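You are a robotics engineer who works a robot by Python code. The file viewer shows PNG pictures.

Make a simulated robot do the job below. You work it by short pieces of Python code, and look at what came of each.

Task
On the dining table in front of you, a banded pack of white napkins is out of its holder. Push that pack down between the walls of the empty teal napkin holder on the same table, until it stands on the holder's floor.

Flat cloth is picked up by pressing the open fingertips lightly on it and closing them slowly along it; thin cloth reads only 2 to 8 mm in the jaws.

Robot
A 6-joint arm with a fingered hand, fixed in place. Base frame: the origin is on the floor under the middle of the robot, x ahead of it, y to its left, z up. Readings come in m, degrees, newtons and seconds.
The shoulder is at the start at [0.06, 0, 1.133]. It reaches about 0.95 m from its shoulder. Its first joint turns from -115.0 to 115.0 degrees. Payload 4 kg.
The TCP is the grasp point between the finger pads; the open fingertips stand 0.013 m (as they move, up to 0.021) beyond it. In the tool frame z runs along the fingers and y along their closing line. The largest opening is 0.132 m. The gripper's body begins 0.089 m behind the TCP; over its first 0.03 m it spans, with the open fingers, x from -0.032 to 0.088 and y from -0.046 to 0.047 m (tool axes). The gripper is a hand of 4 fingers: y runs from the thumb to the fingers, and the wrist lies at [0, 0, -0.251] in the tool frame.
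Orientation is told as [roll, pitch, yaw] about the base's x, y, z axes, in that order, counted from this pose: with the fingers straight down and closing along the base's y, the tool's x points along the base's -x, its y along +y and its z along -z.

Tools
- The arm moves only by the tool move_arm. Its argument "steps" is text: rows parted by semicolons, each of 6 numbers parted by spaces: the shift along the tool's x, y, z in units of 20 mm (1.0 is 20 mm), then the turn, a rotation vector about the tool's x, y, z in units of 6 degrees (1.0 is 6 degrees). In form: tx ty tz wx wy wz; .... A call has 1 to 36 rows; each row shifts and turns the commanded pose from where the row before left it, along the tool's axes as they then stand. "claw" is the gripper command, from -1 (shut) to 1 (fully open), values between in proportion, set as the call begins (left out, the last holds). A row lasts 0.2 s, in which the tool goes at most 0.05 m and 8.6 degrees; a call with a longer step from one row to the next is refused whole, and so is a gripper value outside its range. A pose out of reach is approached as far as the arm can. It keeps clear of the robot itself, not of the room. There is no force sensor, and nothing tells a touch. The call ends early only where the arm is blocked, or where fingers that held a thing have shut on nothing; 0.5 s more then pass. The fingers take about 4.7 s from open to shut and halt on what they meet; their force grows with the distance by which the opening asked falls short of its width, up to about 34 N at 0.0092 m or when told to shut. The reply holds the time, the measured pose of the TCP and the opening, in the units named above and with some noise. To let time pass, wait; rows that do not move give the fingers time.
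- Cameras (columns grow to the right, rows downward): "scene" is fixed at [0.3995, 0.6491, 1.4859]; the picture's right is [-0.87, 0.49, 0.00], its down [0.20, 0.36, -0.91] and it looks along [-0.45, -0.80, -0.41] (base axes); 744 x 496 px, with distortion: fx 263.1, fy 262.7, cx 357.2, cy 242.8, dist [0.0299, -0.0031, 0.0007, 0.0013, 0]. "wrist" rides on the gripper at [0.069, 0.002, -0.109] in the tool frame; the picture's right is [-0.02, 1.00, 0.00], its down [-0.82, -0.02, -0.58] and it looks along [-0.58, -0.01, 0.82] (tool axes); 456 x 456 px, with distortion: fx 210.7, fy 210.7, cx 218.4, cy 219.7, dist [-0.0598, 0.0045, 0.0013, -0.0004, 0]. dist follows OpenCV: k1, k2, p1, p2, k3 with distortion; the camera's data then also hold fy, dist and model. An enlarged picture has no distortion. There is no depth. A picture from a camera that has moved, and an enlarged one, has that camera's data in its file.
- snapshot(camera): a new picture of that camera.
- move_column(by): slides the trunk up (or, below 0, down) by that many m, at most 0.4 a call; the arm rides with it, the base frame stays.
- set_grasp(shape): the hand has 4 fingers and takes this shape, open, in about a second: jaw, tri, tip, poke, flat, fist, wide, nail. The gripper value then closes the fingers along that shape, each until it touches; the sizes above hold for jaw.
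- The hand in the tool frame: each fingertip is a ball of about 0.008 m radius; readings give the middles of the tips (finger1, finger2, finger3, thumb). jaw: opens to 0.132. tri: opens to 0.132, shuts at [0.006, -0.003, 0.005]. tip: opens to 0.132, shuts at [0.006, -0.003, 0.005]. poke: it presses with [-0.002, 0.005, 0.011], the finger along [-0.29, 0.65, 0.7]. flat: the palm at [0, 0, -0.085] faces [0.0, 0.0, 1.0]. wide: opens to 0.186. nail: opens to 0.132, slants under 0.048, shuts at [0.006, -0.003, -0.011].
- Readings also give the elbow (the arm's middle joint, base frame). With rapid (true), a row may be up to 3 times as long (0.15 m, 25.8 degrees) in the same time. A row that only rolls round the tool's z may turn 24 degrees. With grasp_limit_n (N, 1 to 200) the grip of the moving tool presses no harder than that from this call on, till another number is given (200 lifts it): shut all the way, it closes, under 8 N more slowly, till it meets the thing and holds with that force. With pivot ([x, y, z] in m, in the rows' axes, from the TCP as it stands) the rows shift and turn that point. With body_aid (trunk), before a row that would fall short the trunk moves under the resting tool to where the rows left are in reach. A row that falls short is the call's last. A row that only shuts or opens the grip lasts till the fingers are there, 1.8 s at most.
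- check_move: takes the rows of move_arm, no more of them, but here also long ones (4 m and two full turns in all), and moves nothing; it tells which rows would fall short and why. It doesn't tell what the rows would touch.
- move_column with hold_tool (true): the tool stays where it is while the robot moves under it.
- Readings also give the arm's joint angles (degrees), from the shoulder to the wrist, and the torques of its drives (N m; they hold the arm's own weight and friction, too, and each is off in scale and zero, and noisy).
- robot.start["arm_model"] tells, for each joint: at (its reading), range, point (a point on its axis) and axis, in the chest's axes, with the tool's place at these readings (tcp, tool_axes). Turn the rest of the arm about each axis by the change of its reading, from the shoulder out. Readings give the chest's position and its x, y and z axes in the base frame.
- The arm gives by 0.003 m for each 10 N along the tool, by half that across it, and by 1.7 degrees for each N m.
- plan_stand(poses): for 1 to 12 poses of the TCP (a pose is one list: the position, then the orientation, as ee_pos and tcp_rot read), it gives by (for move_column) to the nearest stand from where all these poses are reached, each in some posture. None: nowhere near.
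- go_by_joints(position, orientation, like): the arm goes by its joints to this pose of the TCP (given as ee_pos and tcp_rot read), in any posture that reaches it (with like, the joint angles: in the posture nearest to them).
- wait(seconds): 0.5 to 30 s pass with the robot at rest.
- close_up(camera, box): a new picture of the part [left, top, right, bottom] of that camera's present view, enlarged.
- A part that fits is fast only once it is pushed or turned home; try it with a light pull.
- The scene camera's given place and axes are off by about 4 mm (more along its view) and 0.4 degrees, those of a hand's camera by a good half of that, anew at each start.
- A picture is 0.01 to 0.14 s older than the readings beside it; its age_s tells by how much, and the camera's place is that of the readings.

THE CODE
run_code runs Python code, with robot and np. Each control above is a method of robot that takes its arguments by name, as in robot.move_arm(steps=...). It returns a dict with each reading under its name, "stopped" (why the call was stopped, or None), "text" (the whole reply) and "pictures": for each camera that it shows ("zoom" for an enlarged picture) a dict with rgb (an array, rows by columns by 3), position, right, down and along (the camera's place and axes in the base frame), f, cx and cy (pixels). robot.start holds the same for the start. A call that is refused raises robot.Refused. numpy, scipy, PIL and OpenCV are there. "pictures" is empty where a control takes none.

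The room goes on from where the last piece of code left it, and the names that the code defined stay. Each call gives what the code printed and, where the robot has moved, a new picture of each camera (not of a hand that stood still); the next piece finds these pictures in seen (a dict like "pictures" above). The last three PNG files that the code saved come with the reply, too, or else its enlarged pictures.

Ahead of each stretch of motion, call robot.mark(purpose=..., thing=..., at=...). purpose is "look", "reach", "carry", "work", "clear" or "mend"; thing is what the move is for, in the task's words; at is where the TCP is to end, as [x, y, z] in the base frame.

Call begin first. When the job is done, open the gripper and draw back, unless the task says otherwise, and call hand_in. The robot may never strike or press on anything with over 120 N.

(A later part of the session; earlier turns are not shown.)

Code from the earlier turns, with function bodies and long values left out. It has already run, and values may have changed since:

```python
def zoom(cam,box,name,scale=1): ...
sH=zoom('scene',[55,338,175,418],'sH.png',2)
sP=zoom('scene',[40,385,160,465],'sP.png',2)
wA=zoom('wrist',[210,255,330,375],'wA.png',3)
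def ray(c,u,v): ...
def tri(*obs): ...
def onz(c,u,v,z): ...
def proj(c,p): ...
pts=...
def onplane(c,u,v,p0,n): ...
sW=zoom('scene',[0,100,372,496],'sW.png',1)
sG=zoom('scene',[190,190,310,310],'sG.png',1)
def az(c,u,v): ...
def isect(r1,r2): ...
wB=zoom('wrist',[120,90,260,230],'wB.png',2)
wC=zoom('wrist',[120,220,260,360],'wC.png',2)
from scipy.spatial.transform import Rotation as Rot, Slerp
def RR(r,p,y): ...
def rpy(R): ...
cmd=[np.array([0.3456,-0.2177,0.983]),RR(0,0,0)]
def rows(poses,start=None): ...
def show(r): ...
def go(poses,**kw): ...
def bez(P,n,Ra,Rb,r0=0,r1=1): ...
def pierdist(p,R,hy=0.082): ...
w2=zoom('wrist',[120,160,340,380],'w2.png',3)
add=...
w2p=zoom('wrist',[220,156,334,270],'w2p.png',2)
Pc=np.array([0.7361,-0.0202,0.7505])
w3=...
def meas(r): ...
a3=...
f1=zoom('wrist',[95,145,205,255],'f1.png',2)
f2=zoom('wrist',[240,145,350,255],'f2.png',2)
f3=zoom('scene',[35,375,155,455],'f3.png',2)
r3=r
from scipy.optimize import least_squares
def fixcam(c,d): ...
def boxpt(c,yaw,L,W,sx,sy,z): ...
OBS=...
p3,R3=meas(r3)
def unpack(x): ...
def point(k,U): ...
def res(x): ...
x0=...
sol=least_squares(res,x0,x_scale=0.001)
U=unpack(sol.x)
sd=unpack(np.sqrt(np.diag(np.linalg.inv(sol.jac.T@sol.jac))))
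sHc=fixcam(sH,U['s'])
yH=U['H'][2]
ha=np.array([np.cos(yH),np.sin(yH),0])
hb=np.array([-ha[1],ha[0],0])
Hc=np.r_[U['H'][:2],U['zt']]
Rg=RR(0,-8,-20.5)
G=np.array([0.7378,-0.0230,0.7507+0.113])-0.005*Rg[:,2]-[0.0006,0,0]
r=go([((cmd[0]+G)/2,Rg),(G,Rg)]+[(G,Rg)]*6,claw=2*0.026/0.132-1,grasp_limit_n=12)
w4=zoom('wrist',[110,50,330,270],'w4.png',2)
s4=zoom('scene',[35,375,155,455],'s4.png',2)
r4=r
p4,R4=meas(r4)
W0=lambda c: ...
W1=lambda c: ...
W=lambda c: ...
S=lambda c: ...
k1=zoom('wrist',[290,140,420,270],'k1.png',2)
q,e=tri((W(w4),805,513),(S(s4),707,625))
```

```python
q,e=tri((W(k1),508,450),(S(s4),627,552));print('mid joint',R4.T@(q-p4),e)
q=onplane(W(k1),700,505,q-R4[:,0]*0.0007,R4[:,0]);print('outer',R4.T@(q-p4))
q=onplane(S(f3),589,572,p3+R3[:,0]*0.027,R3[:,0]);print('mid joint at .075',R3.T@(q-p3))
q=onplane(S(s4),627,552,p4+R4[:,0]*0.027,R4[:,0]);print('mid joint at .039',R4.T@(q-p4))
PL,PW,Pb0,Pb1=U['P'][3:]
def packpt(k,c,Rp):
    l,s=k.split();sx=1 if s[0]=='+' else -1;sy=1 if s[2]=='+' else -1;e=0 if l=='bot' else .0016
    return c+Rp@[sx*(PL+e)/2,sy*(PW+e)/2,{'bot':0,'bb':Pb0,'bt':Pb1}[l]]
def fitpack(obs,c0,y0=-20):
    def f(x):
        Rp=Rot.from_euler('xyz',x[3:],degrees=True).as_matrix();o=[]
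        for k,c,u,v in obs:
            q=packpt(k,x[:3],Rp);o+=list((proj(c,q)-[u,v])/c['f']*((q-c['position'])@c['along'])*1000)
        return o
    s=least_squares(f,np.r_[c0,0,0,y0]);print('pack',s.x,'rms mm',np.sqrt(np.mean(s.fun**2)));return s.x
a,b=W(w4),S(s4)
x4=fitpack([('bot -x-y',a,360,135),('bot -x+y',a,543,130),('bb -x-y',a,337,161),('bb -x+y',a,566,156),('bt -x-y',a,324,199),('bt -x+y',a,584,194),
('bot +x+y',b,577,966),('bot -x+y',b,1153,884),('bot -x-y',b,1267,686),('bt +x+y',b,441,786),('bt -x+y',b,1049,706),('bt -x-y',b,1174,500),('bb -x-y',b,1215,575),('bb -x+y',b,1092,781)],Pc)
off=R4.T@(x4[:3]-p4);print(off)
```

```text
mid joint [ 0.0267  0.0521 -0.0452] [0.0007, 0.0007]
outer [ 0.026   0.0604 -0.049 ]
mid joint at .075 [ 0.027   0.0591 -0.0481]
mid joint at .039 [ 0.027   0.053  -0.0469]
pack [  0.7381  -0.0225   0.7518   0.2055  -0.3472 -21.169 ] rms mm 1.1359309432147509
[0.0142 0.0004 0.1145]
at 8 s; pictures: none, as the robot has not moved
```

```python
Rh=RR(0,-8,-19.3)
A=np.r_[Hc[:2],0.888]-Rh@off+hb*0.001;print(A)
leg3=bez([cmd[0],cmd[0]+[0,0,0.13],[0.736,-0.05,1.03],[A[0],A[1]+0.012,1.035],A],15,cmd[1],Rh,0.2,0.9)
for p,R in leg3:
    c=p+R@off;print(p,round((c-Hc)@hb,4),round(c[2],4))
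ck=robot.check_move(steps=rows(leg3))['text'];print(ck)
if 'every row is in reach' in ck:
    robot.mark(purpose='carry',thing='banded pack of white napkins',at=A.round(4).tolist())
    r=go(leg3);r5=r
    w5=zoom('wrist',[150,50,290,190],'w5.png',3)
    s5=zoom('scene',[30,310,195,420],'s5.png',2)
```

```text
[ 0.7346 -0.1795  1.0034]
[ 0.7365 -0.0228  0.8772] 0.1494 0.7619
[ 0.7365 -0.0231  0.8899] 0.1491 0.7745
[ 0.7365 -0.0239  0.9059] 0.1483 0.7906
[ 0.7365 -0.0257  0.9247] 0.1466 0.8094
[ 0.7364 -0.0294  0.9455] 0.1431 0.8301
[ 0.7363 -0.0364  0.967 ] 0.1365 0.8517
[ 0.7362 -0.0482  0.9874] 0.1253 0.872
[ 0.7359 -0.0654  1.0039] 0.109 0.8885
[ 0.7357 -0.0863  1.0147] 0.0892 0.8994
[ 0.7354 -0.1082  1.0204] 0.0685 0.905
[ 0.7351 -0.1292  1.022 ] 0.0486 0.9066
[ 0.7349 -0.1481  1.0205] 0.0308 0.9051
[ 0.7348 -0.1636  1.0164] 0.0161 0.9011
[ 0.7347 -0.1745  1.0102] 0.0057 0.8948
[ 0.7346 -0.1795  1.0034] 0.001 0.888
every row is in reach
fingertips at the last pose, as now bent (base frame): [[0.727, -0.149, 0.995], [0.761, -0.16, 1.0], [0.743, -0.211, 1.0], [0.709, -0.2, 0.995]]
stopped None
clock 11.0
ee_pos [0.7355, -0.1804, 1.0017]
tcp_rot [0.0, -8.0, -19.4]
opening 0.0393
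fingertips [[0.0185, 0.0269, 0.0055], [-0.0181, 0.0267, 0.0051], [-0.0184, -0.0269, 0.0057], [0.0183, -0.0262, 0.0046]]
joint angles [14.8, 62.1, 0.0, 41.0, -0.6, 68.8, -85.1]
joint torques [0.89, -22.5, -0.45, -5.34, -0.15, -0.37, 0.01]
chest position [0.0, 0.0003, 1.1324]
cmd [ 0.7346 -0.1795  1.0034] [ -0.   -8.  -19.3]
w5.png 1932.3000000000002 668.2 1641.3999999999999 (1368, 1368, 3)
s5.png 2419.2 2930.7 -595.3 (1000, 1488, 3)
at 11 s; pictures: scene, wrist, w5.png, s5.png
```

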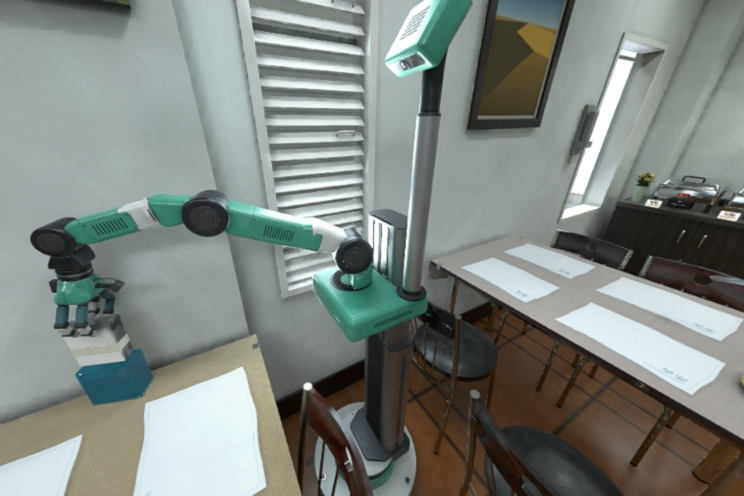

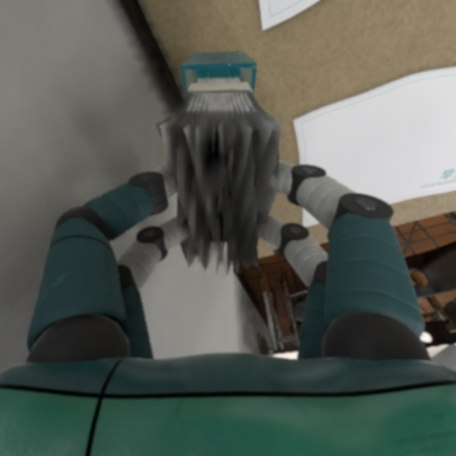

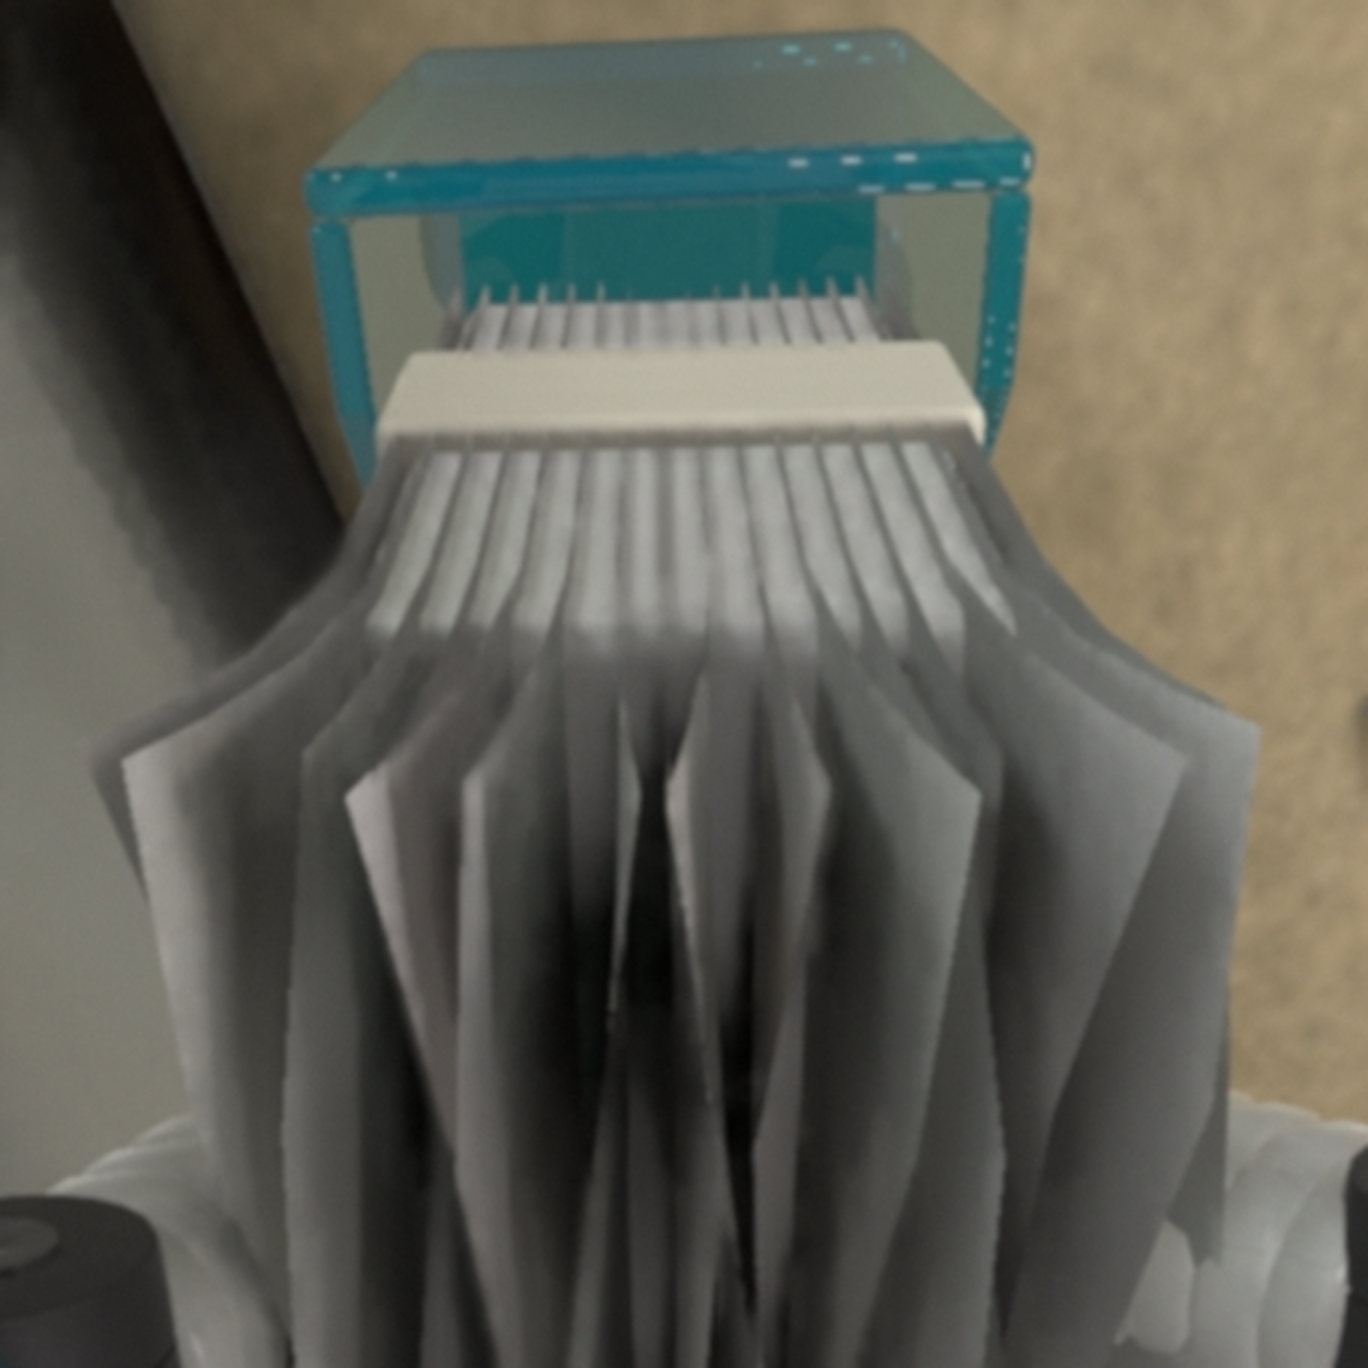

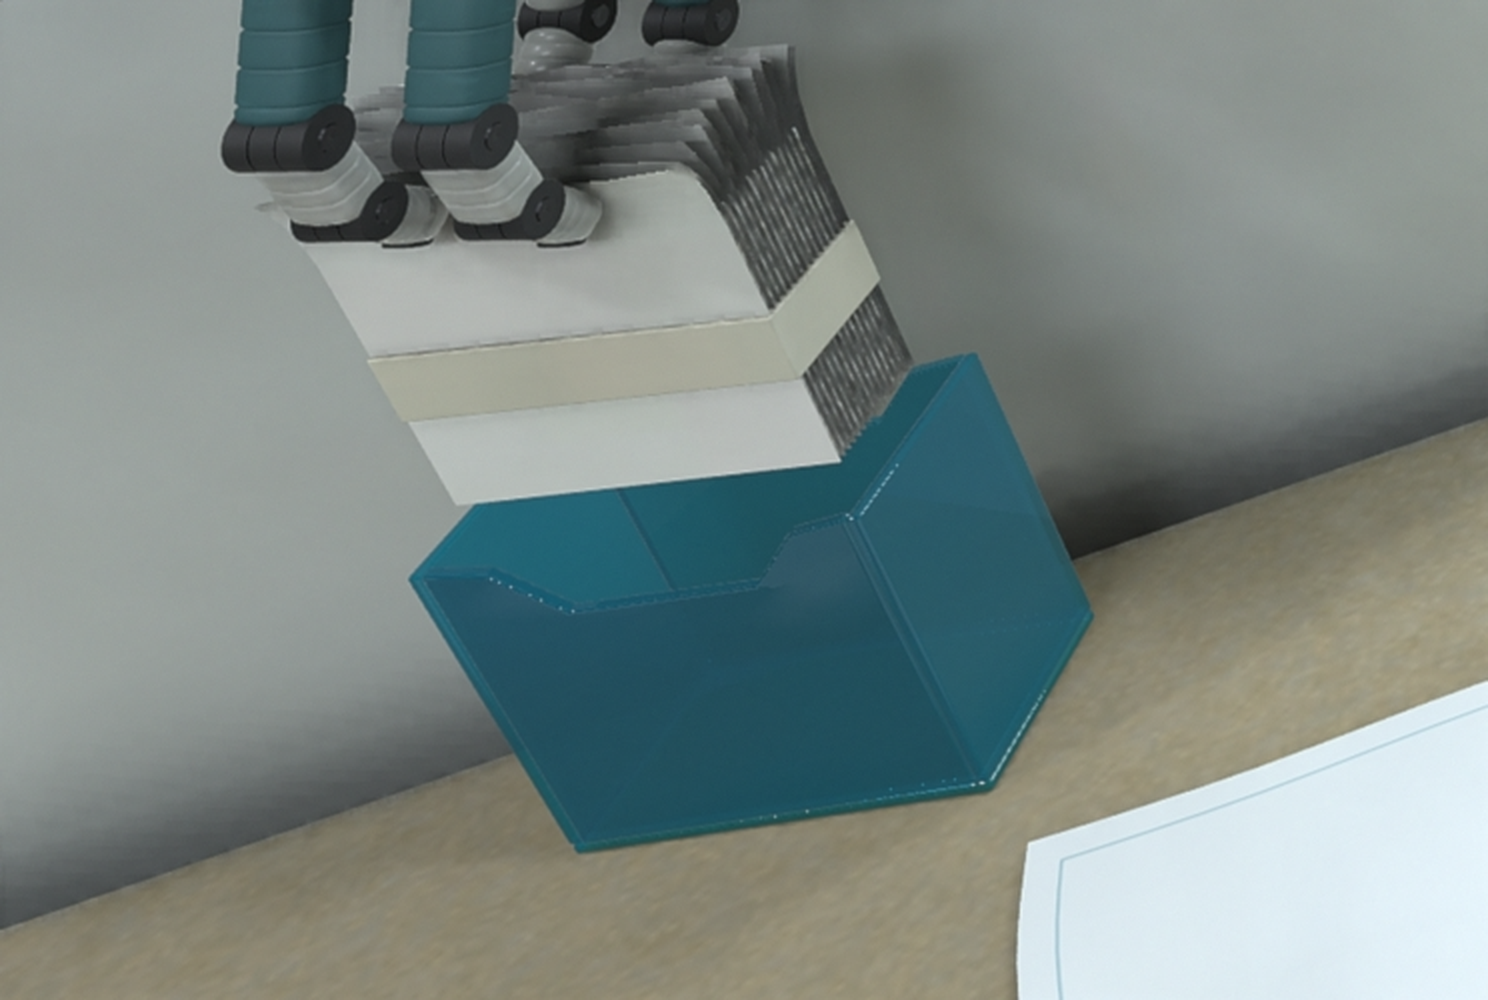

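```python
a,b=W(w5),S(s5);p5,R5=meas(r5)
def hf(q): return np.array([(q-Hc)@ha,(q-Hc)@hb,q[2]])
for n,w,s in [('Htop-y',(305,172),(975,353)),('Htop+y',(1036,138),(857,520)),('Hbot-y',(421,49),(1094,614)),('Hbot+y',(906,27),(993,790)),('Pbot-y',(450,288),(915,364)),('Pbot+y',(866,277),(841,461)),('bb-y',(410,354),(880,279)),('bb+y',(941,341),(801,377)),('bt-y',(376,440),(852,220)),('bt+y',(986,424),(771,316))]:
    q,e=tri((a,*w),(b,*s));print(n,hf(q),e)
x5=fitpack([('bot -x-y',a,450,288),('bot -x+y',a,866,277),('bb -x-y',a,410,354),('bb -x+y',a,941,341),('bt -x-y',a,376,440),('bt -x+y',a,986,424),
('bot +x+y',b,457,505),('bot -x+y',b,841,461),('bot -x-y',b,915,364),('bt +x+y',b,367,360),('bt -x+y',b,771,316),('bt -x-y',b,852,220),('bb -x-y',b,880,279),('bb -x+y',b,801,377)],p5+R5@off)
print(hf(x5[:3]),hf(p5+R5@off))
for t in r5['fingertips']: print(hf(p5+R5@t))
```

```text
Htop-y [-0.0609 -0.0316  0.877 ] [0.0001, 0.0001]
Htop+y [-0.0612  0.0357  0.8765] [0.0001, 0.0001]
Hbot-y [-0.0615 -0.0315  0.754 ] [0.0, 0.0]
Hbot+y [-0.0617  0.0355  0.7533] [0.0, 0.0]
Pbot-y [-0.0531 -0.0182  0.8872] [0.0001, 0.0001]
Pbot+y [-0.0521  0.0199  0.8862] [0.0006, 0.0006]
bb-y [-0.0541 -0.0185  0.923 ] [0.0002, 0.0002]
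bb+y [-0.0537  0.0223  0.9231] [0.0001, 0.0001]
bt-y [-0.0534 -0.0189  0.947 ] [0.0, 0.0]
bt+y [-0.0534  0.0225  0.9477] [0.0003, 0.0003]
pack [  0.7354  -0.1797   0.888   -0.2706  -0.3632 -20.1629] rms mm 0.7140169570904736
[-0.0011  0.0007  0.888 ] [0.0011 0.0005 0.8863]
[-0.0184  0.0269  0.9937]
[0.0178 0.0268 0.9992]
[ 0.0183 -0.0268  0.9986]
[-0.0182 -0.0262  0.9946]
at 11 s; pictures: none, as the robot has not moved
```

```python
Rh=RR(0,-8,-19.0)
B=np.array([0.7350,-0.1793,0.8720])
zs=[0.998,0.990,0.979,0.965,0.949,0.933,0.917,0.903,0.892,0.884,0.878,0.8745,0.872]
A0=cmd[0].copy()
leg4=[(np.r_[A0[:2]+(B[:2]-A0[:2])*min(1,(i+1)/4),z],Rh) for i,z in enumerate(zs)]
robot.mark(purpose='work',thing='banded pack of white napkins, down into the teal napkin holder',at=B.tolist())
r=go(leg4);r6=r
w6=zoom('wrist',[110,40,330,260],'w6.png',3)
s6=zoom('scene',[55,330,175,410],'s6.png',2)
```

```text
stopped None
clock 13.9
ee_pos [0.7349, -0.1787, 0.8722]
tcp_rot [0.0, -8.1, -18.9]
opening 0.0393
fingertips [[0.0185, 0.0269, 0.0055], [-0.0181, 0.0267, 0.0051], [-0.0184, -0.0269, 0.0057], [0.0183, -0.0262, 0.0046]]
joint angles [14.7, 70.5, 0.0, 47.3, -0.6, 54.0, -85.3]
joint torques [0.8, -21.98, -0.29, -4.98, 0.03, -0.11, -0.1]
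chest position [0.0, 0.0003, 1.1324]
cmd [ 0.735  -0.1793  0.872 ] [  0.  -8. -19.]
w6.png 1224.6 673.3 1125.6999999999998 (1368, 1368, 3)
s6.png 3318.4 3719.3 -1063.5 (1000, 1488, 3)
at 14 s; pictures: scene, wrist, w6.png, s6.png
```

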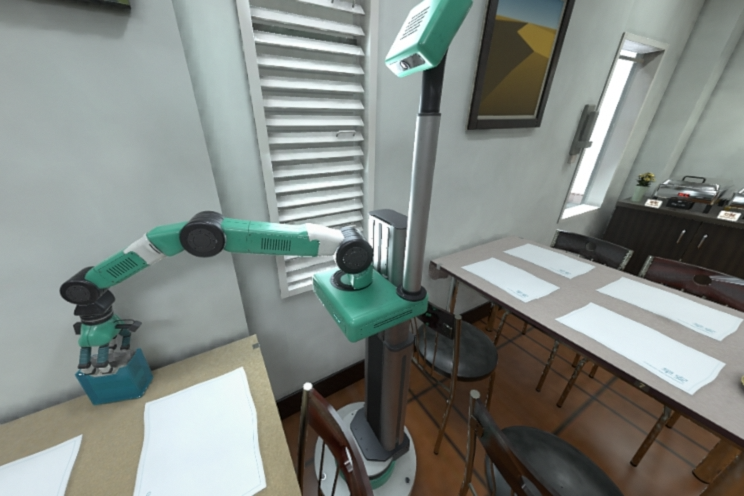

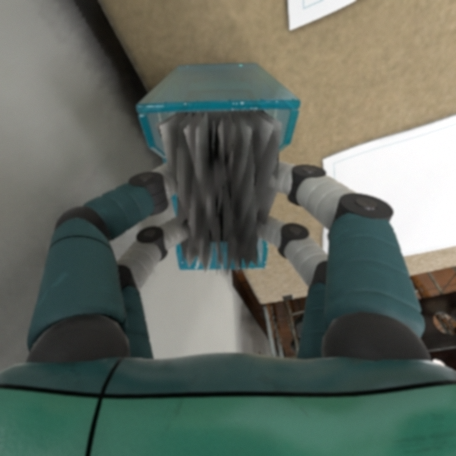

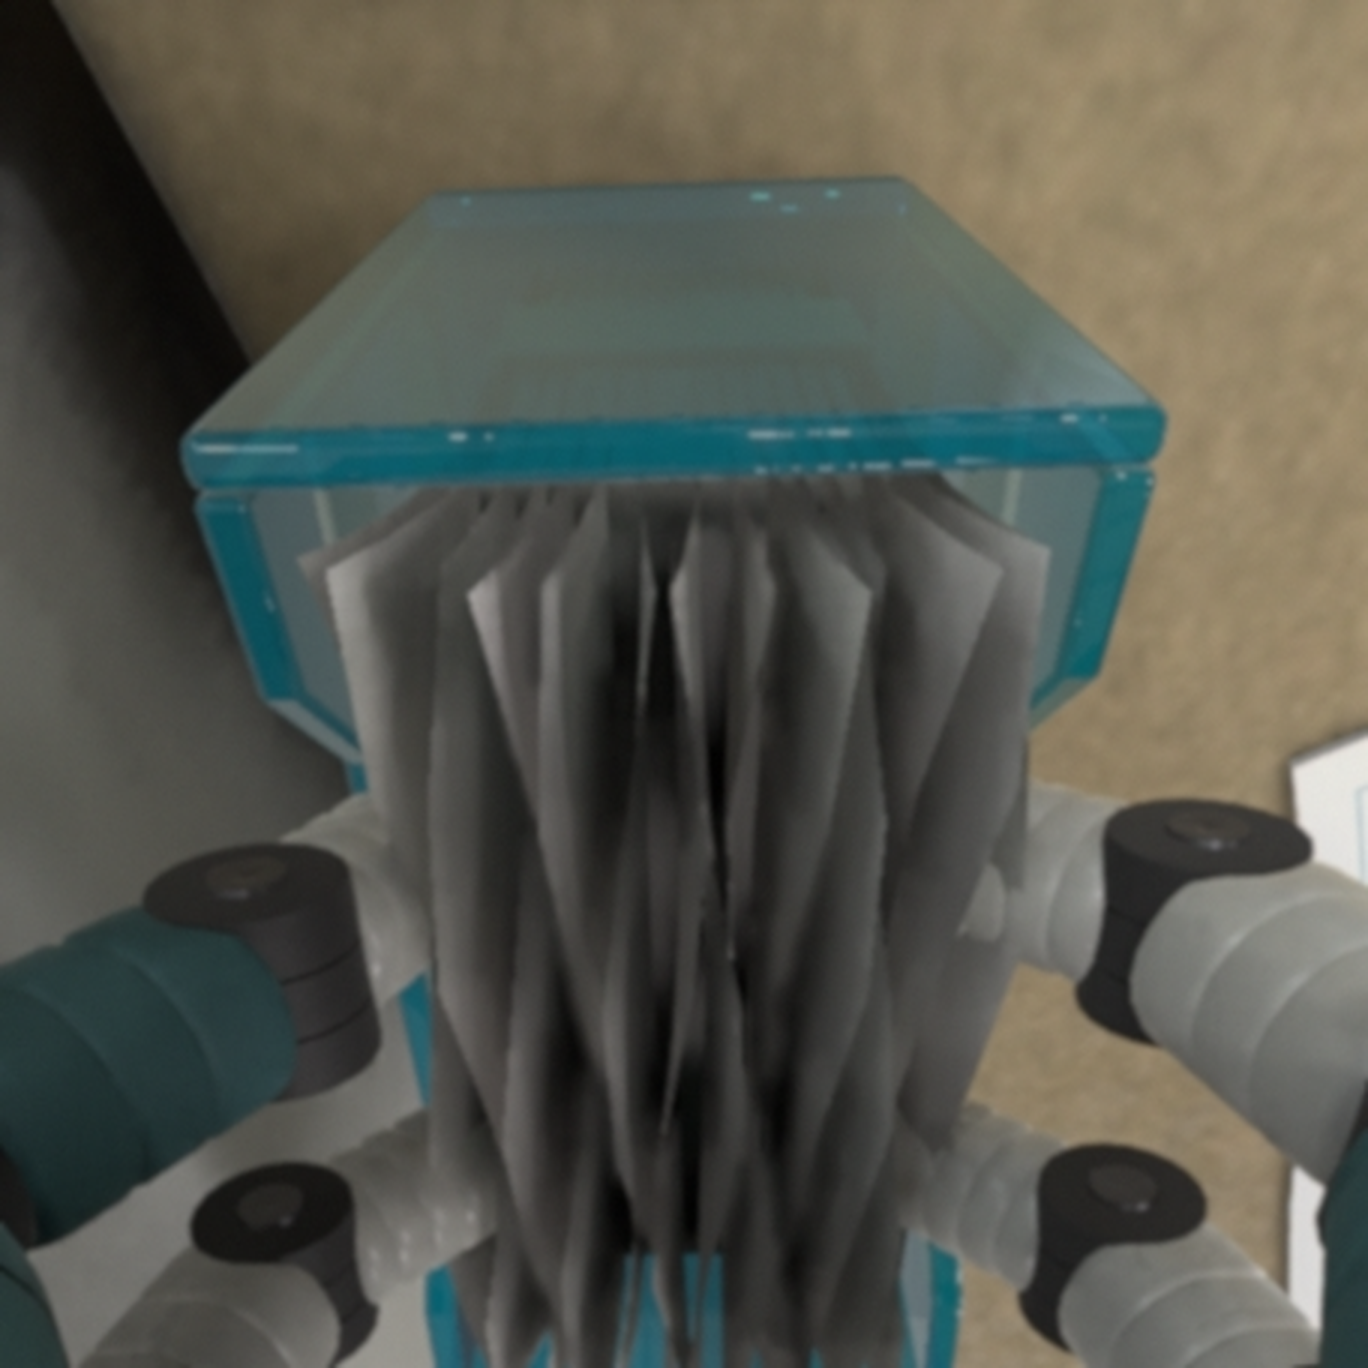

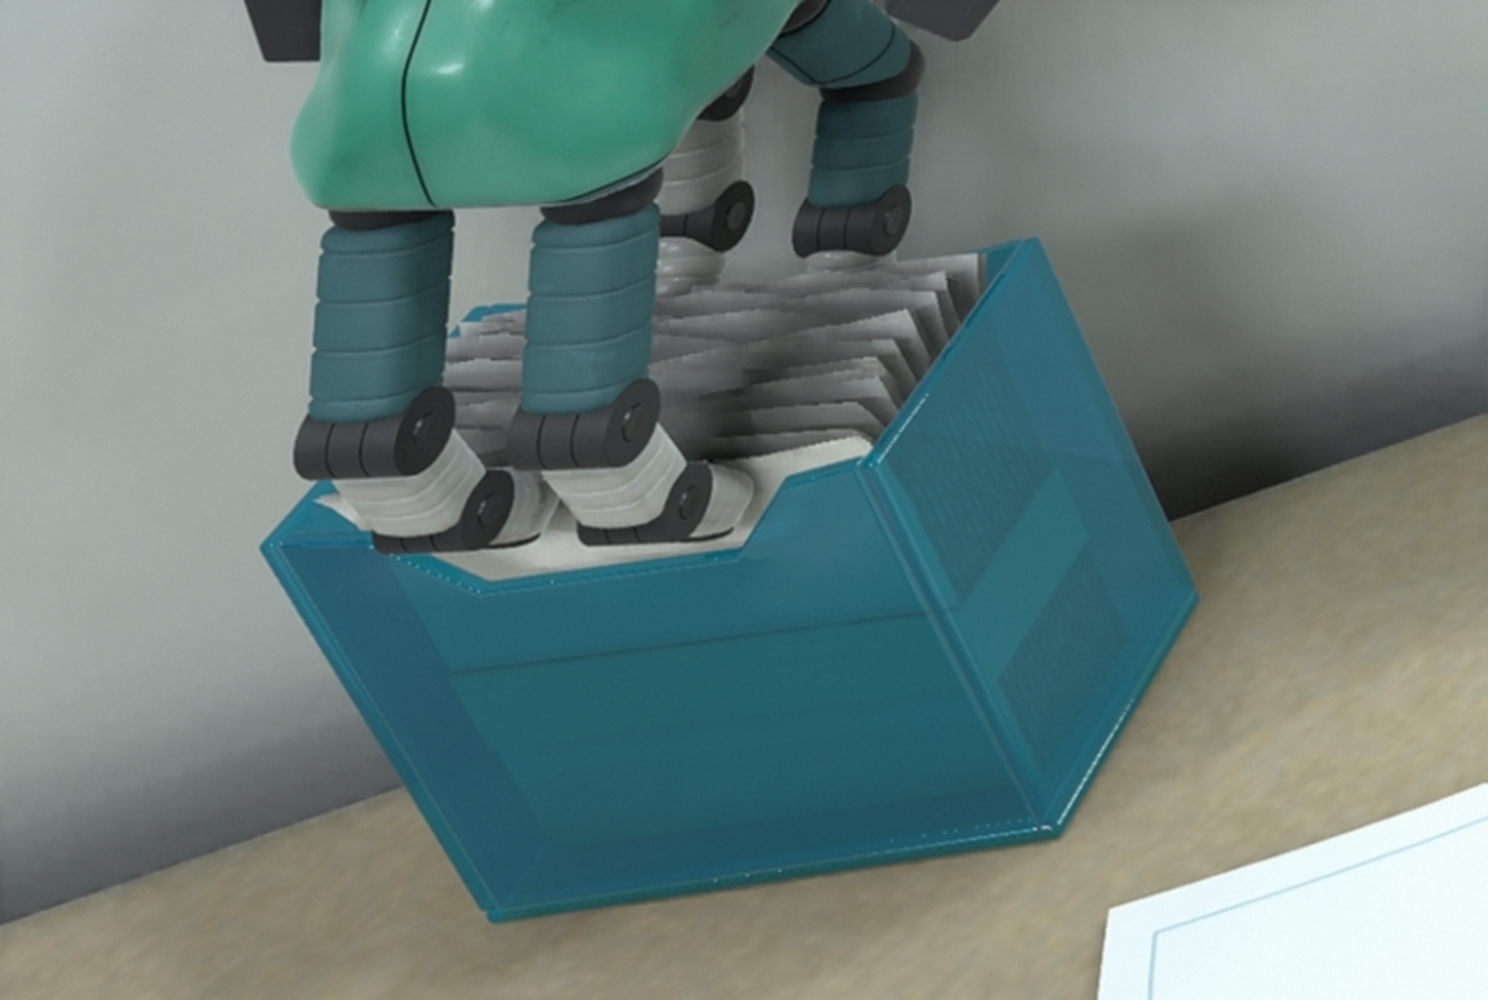

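```python
B2=B-[0,0,0.0025]
robot.mark(purpose='work',thing='banded pack of white napkins, onto the floor of the teal napkin holder',at=B2.round(4).tolist())
r=go([(B2,Rh)]);r7=r
w7=zoom('wrist',[110,40,330,260],'w7.png',3)
s7=zoom('scene',[55,330,175,410],'s7.png',2)
```

```text
stopped None
clock 14.3
ee_pos [0.7344, -0.1807, 0.8711]
tcp_rot [0.0, -8.1, -18.9]
opening 0.0395
fingertips [[0.0185, 0.0269, 0.0055], [-0.0181, 0.0267, 0.0051], [-0.0184, -0.0269, 0.0057], [0.0178, -0.0263, 0.005]]
joint angles [14.7, 70.7, 0.0, 47.0, -0.6, 54.1, -85.3]
joint torques [0.78, -18.95, -0.83, -4.1, 0.07, -0.14, -0.03]
chest position [-0.0003, 0.0004, 1.1325]
cmd [ 0.735  -0.1793  0.8695] [  0.  -8. -19.]
w7.png 1224.6 673.3 1125.6999999999998 (1368, 1368, 3)
s7.png 3318.4 3719.3 -1063.5 (1000, 1488, 3)
at 14 s; pictures: scene, wrist, w7.png, s7.png
```

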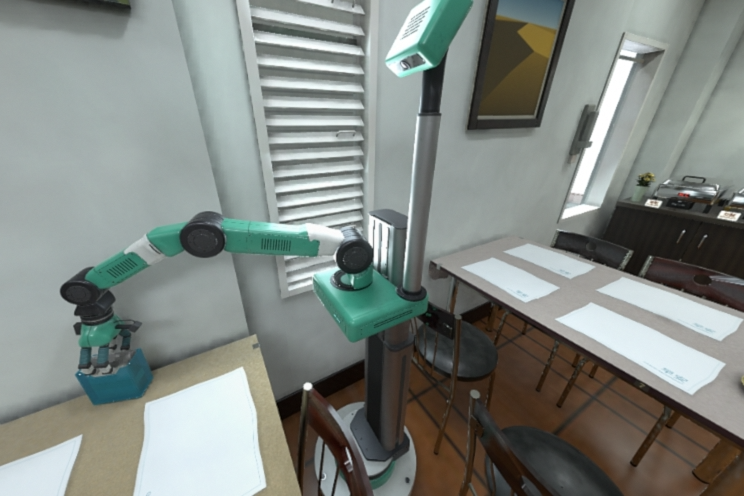

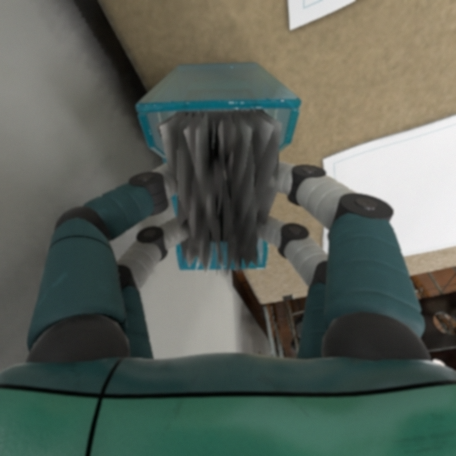

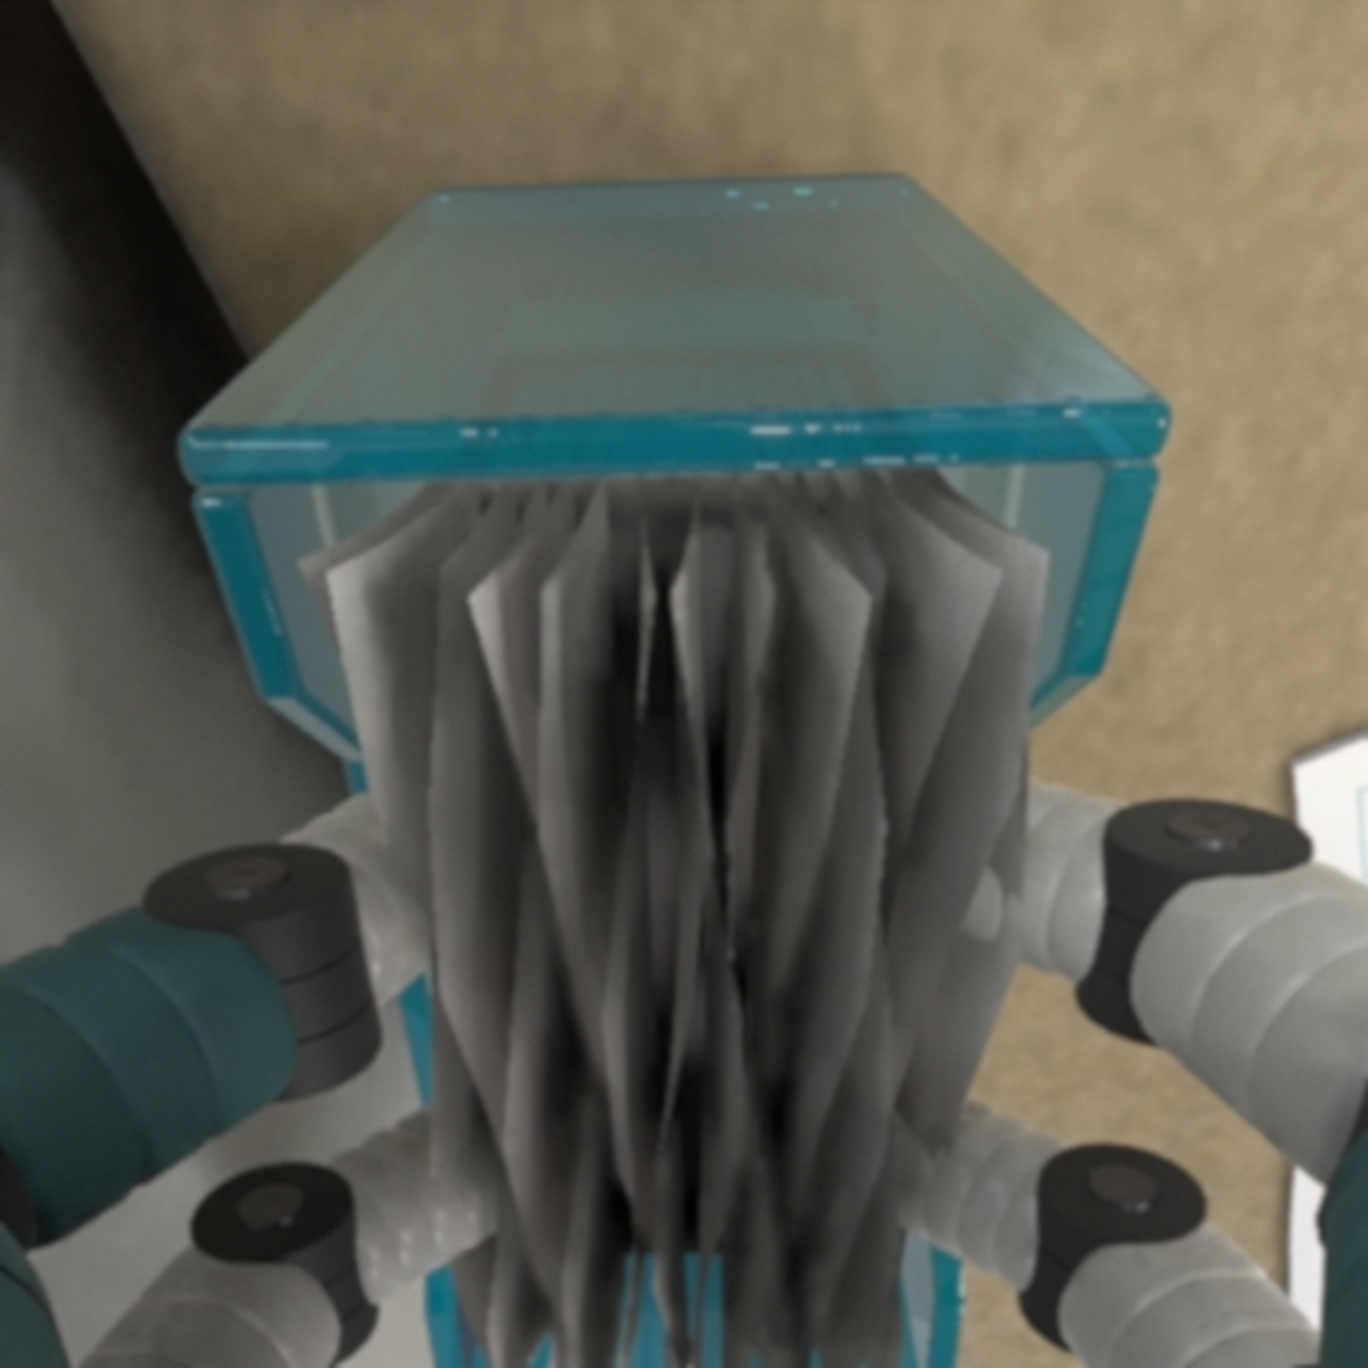

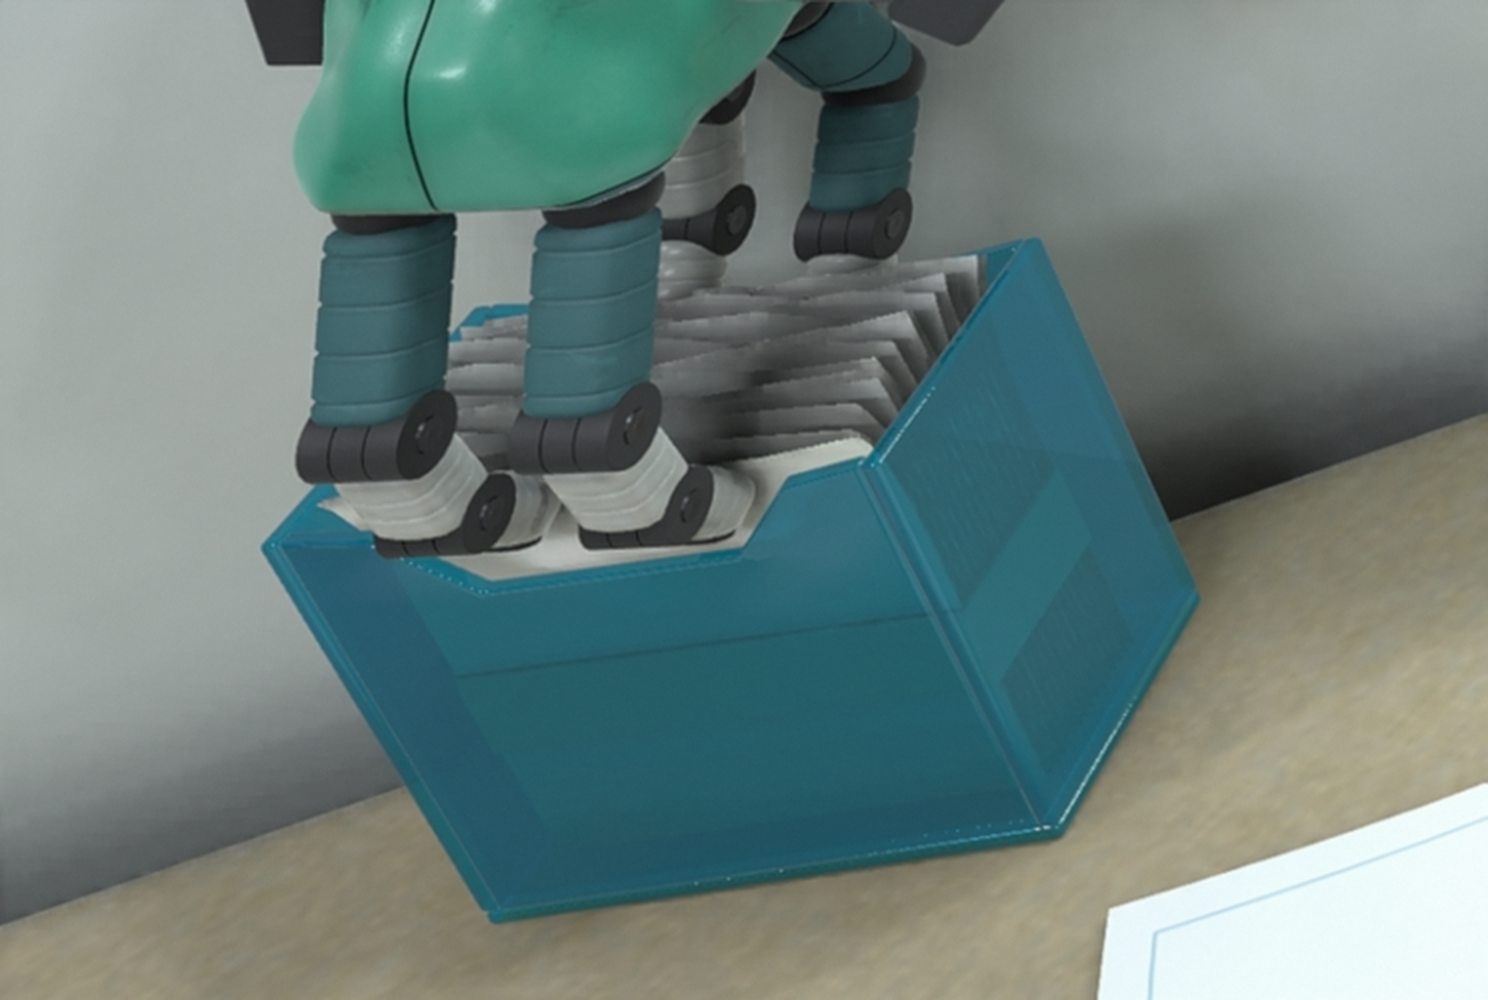

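```python
B3=B2+[0,0,0.002]
E=np.array([0.66,-0.125,0.99])
leg5=[(B2+[0,0,0.001],Rh),(B3,Rh),(B3,Rh),(B3+[0,0,0.0005],Rh)]+bez([B3+[0,0,0.0005],B3+[0,0,0.06],B3+[0,0.003,0.105],E],9,Rh,Rh)
robot.mark(purpose='clear',thing='banded pack of white napkins',at=E.tolist())
r=go(leg5,claw=2*0.060/0.132-1);r8=r
w8=zoom('wrist',[90,80,270,260],'w8.png',2)
s8=zoom('scene',[55,338,175,418],'s8.png',2)
```

```text
stopped None
clock 17.3
ee_pos [0.6591, -0.1246, 0.99]
tcp_rot [0.0, -8.1, -18.9]
opening 0.0611
fingertips [[0.0185, 0.039, 0.0048], [-0.018, 0.0373, 0.0054], [-0.0176, -0.0374, 0.005], [0.0182, -0.039, 0.0052]]
joint angles [11.4, 46.2, 0.0, 77.8, -1.4, 47.9, -81.5]
joint torques [1.08, -18.38, -0.14, -5.6, 0.07, -0.17, -0.04]
chest position [0.0, 0.0004, 1.1324]
cmd [ 0.66  -0.125  0.99 ] [  0.  -8. -19.]
w8.png 1018.2 654.1 713.5 (912, 912, 3)
s8.png 3321.8 3720.9 -1162.9 (1000, 1488, 3)
at 17 s; pictures: scene, wrist, w8.png, s8.png
```

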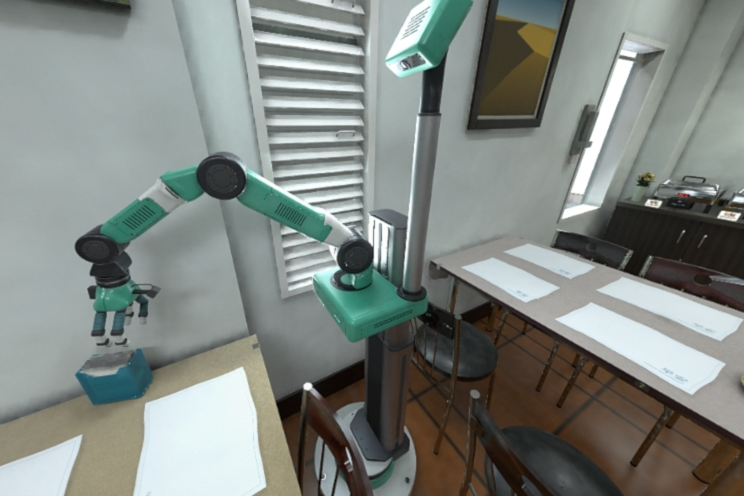

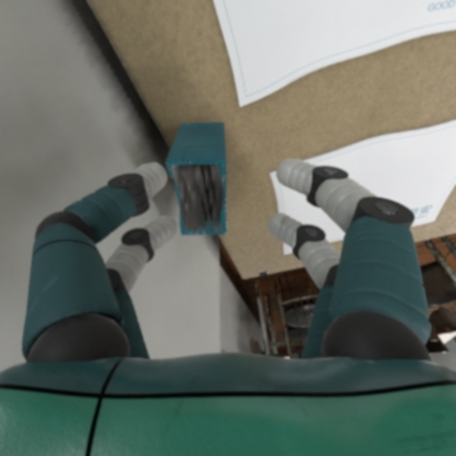

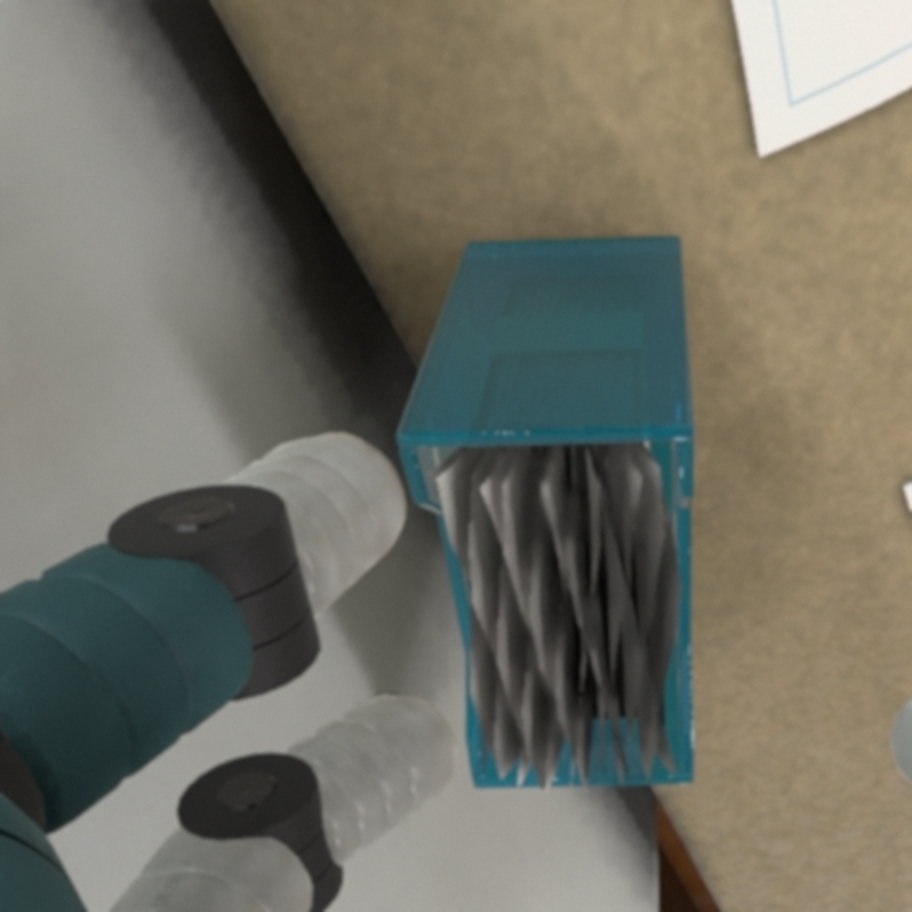

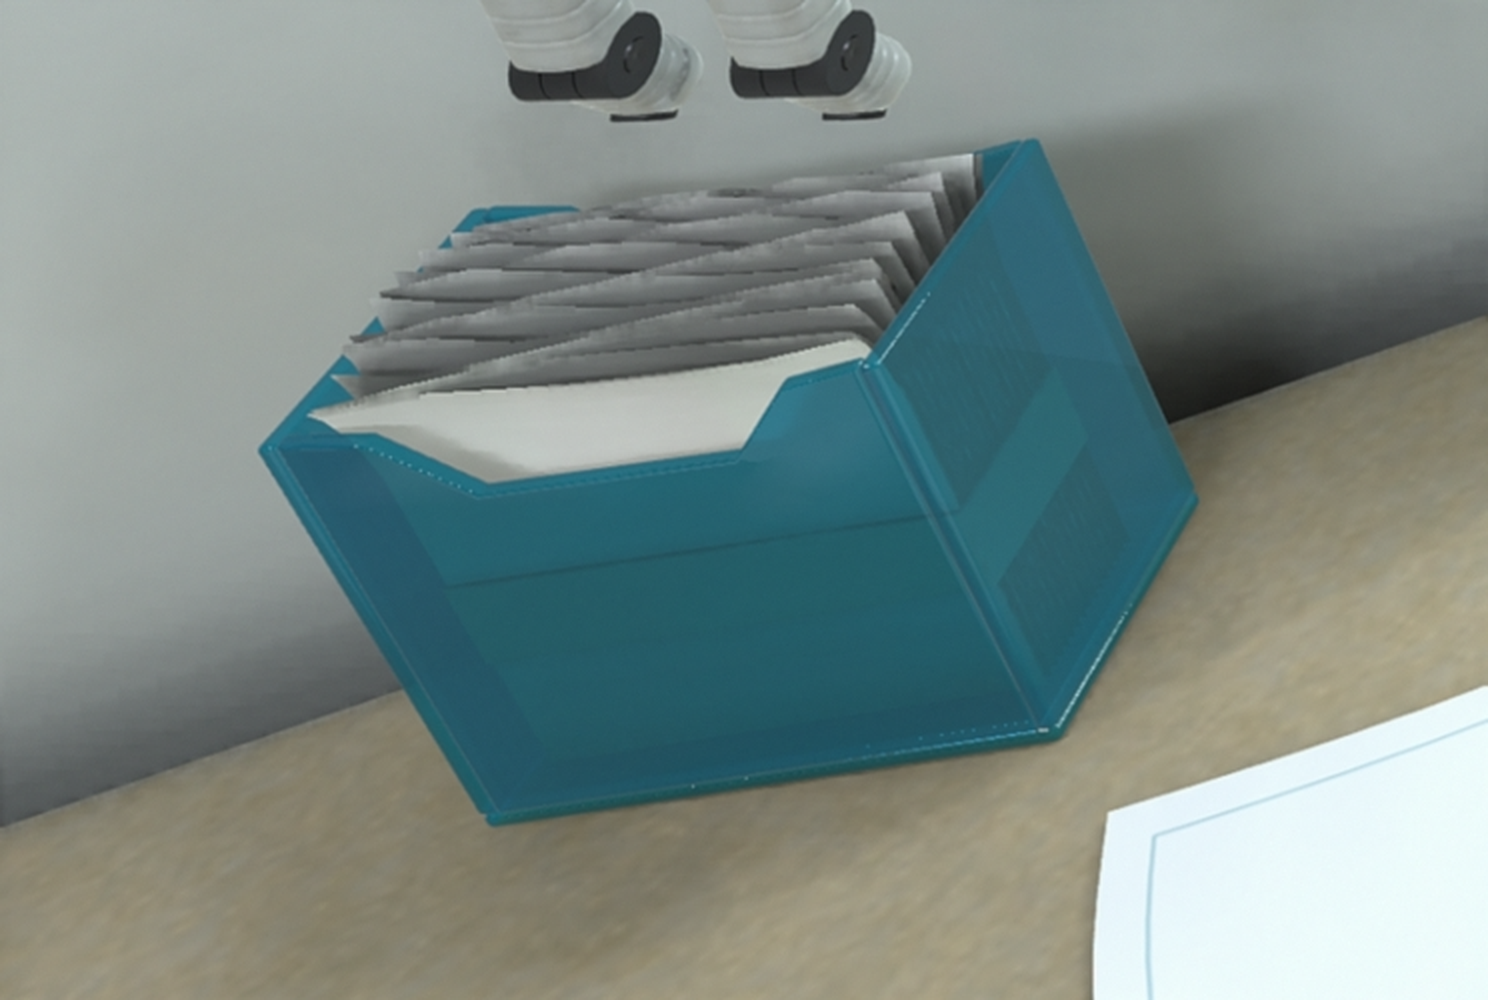

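```python
a,b=W(w8),S(s8)
for n,w,s in [('Htop-y',(397,434),(1036,140)),('Htop+y',(693,427),(873,369)),('Hbot-y',(469,242),(1198,499)),('Hbot+y',(680,236),(1060,739)),('bt-y',(492,353),(1056,371)),('bt+y',(642,349),(957,511)),('bb-y',(503,315),(1088,436)),('bb+y',(641,311),(997,583))]:
    q,e=tri((a,*w),(b,*s));print(n,hf(q),e)
print('band bottom/top over pack bottom',Pb0,Pb1)
```

```text
Htop-y [-0.06   -0.0335  0.8749] [0.0005, 0.0005]
Htop+y [-0.06    0.0342  0.8749] [0.0004, 0.0004]
Hbot-y [-0.061  -0.0322  0.7529] [0.0003, 0.0003]
Hbot+y [-0.0609  0.0343  0.752 ] [0.0002, 0.0002]
bt-y [-0.0524 -0.0195  0.8147] [0.0001, 0.0001]
bt+y [-0.0529  0.0223  0.8167] [0.0004, 0.0004]
bb-y [-0.0541 -0.0183  0.7934] [0.0002, 0.0002]
bb+y [-0.0535  0.0219  0.7919] [0.0003, 0.0003]
band bottom/top over pack bottom 0.034493567266774265 0.059704727300108354
at 17 s; pictures: none, as the robot has not moved
```

Request:
hand_in()

```text
Handed in.
```

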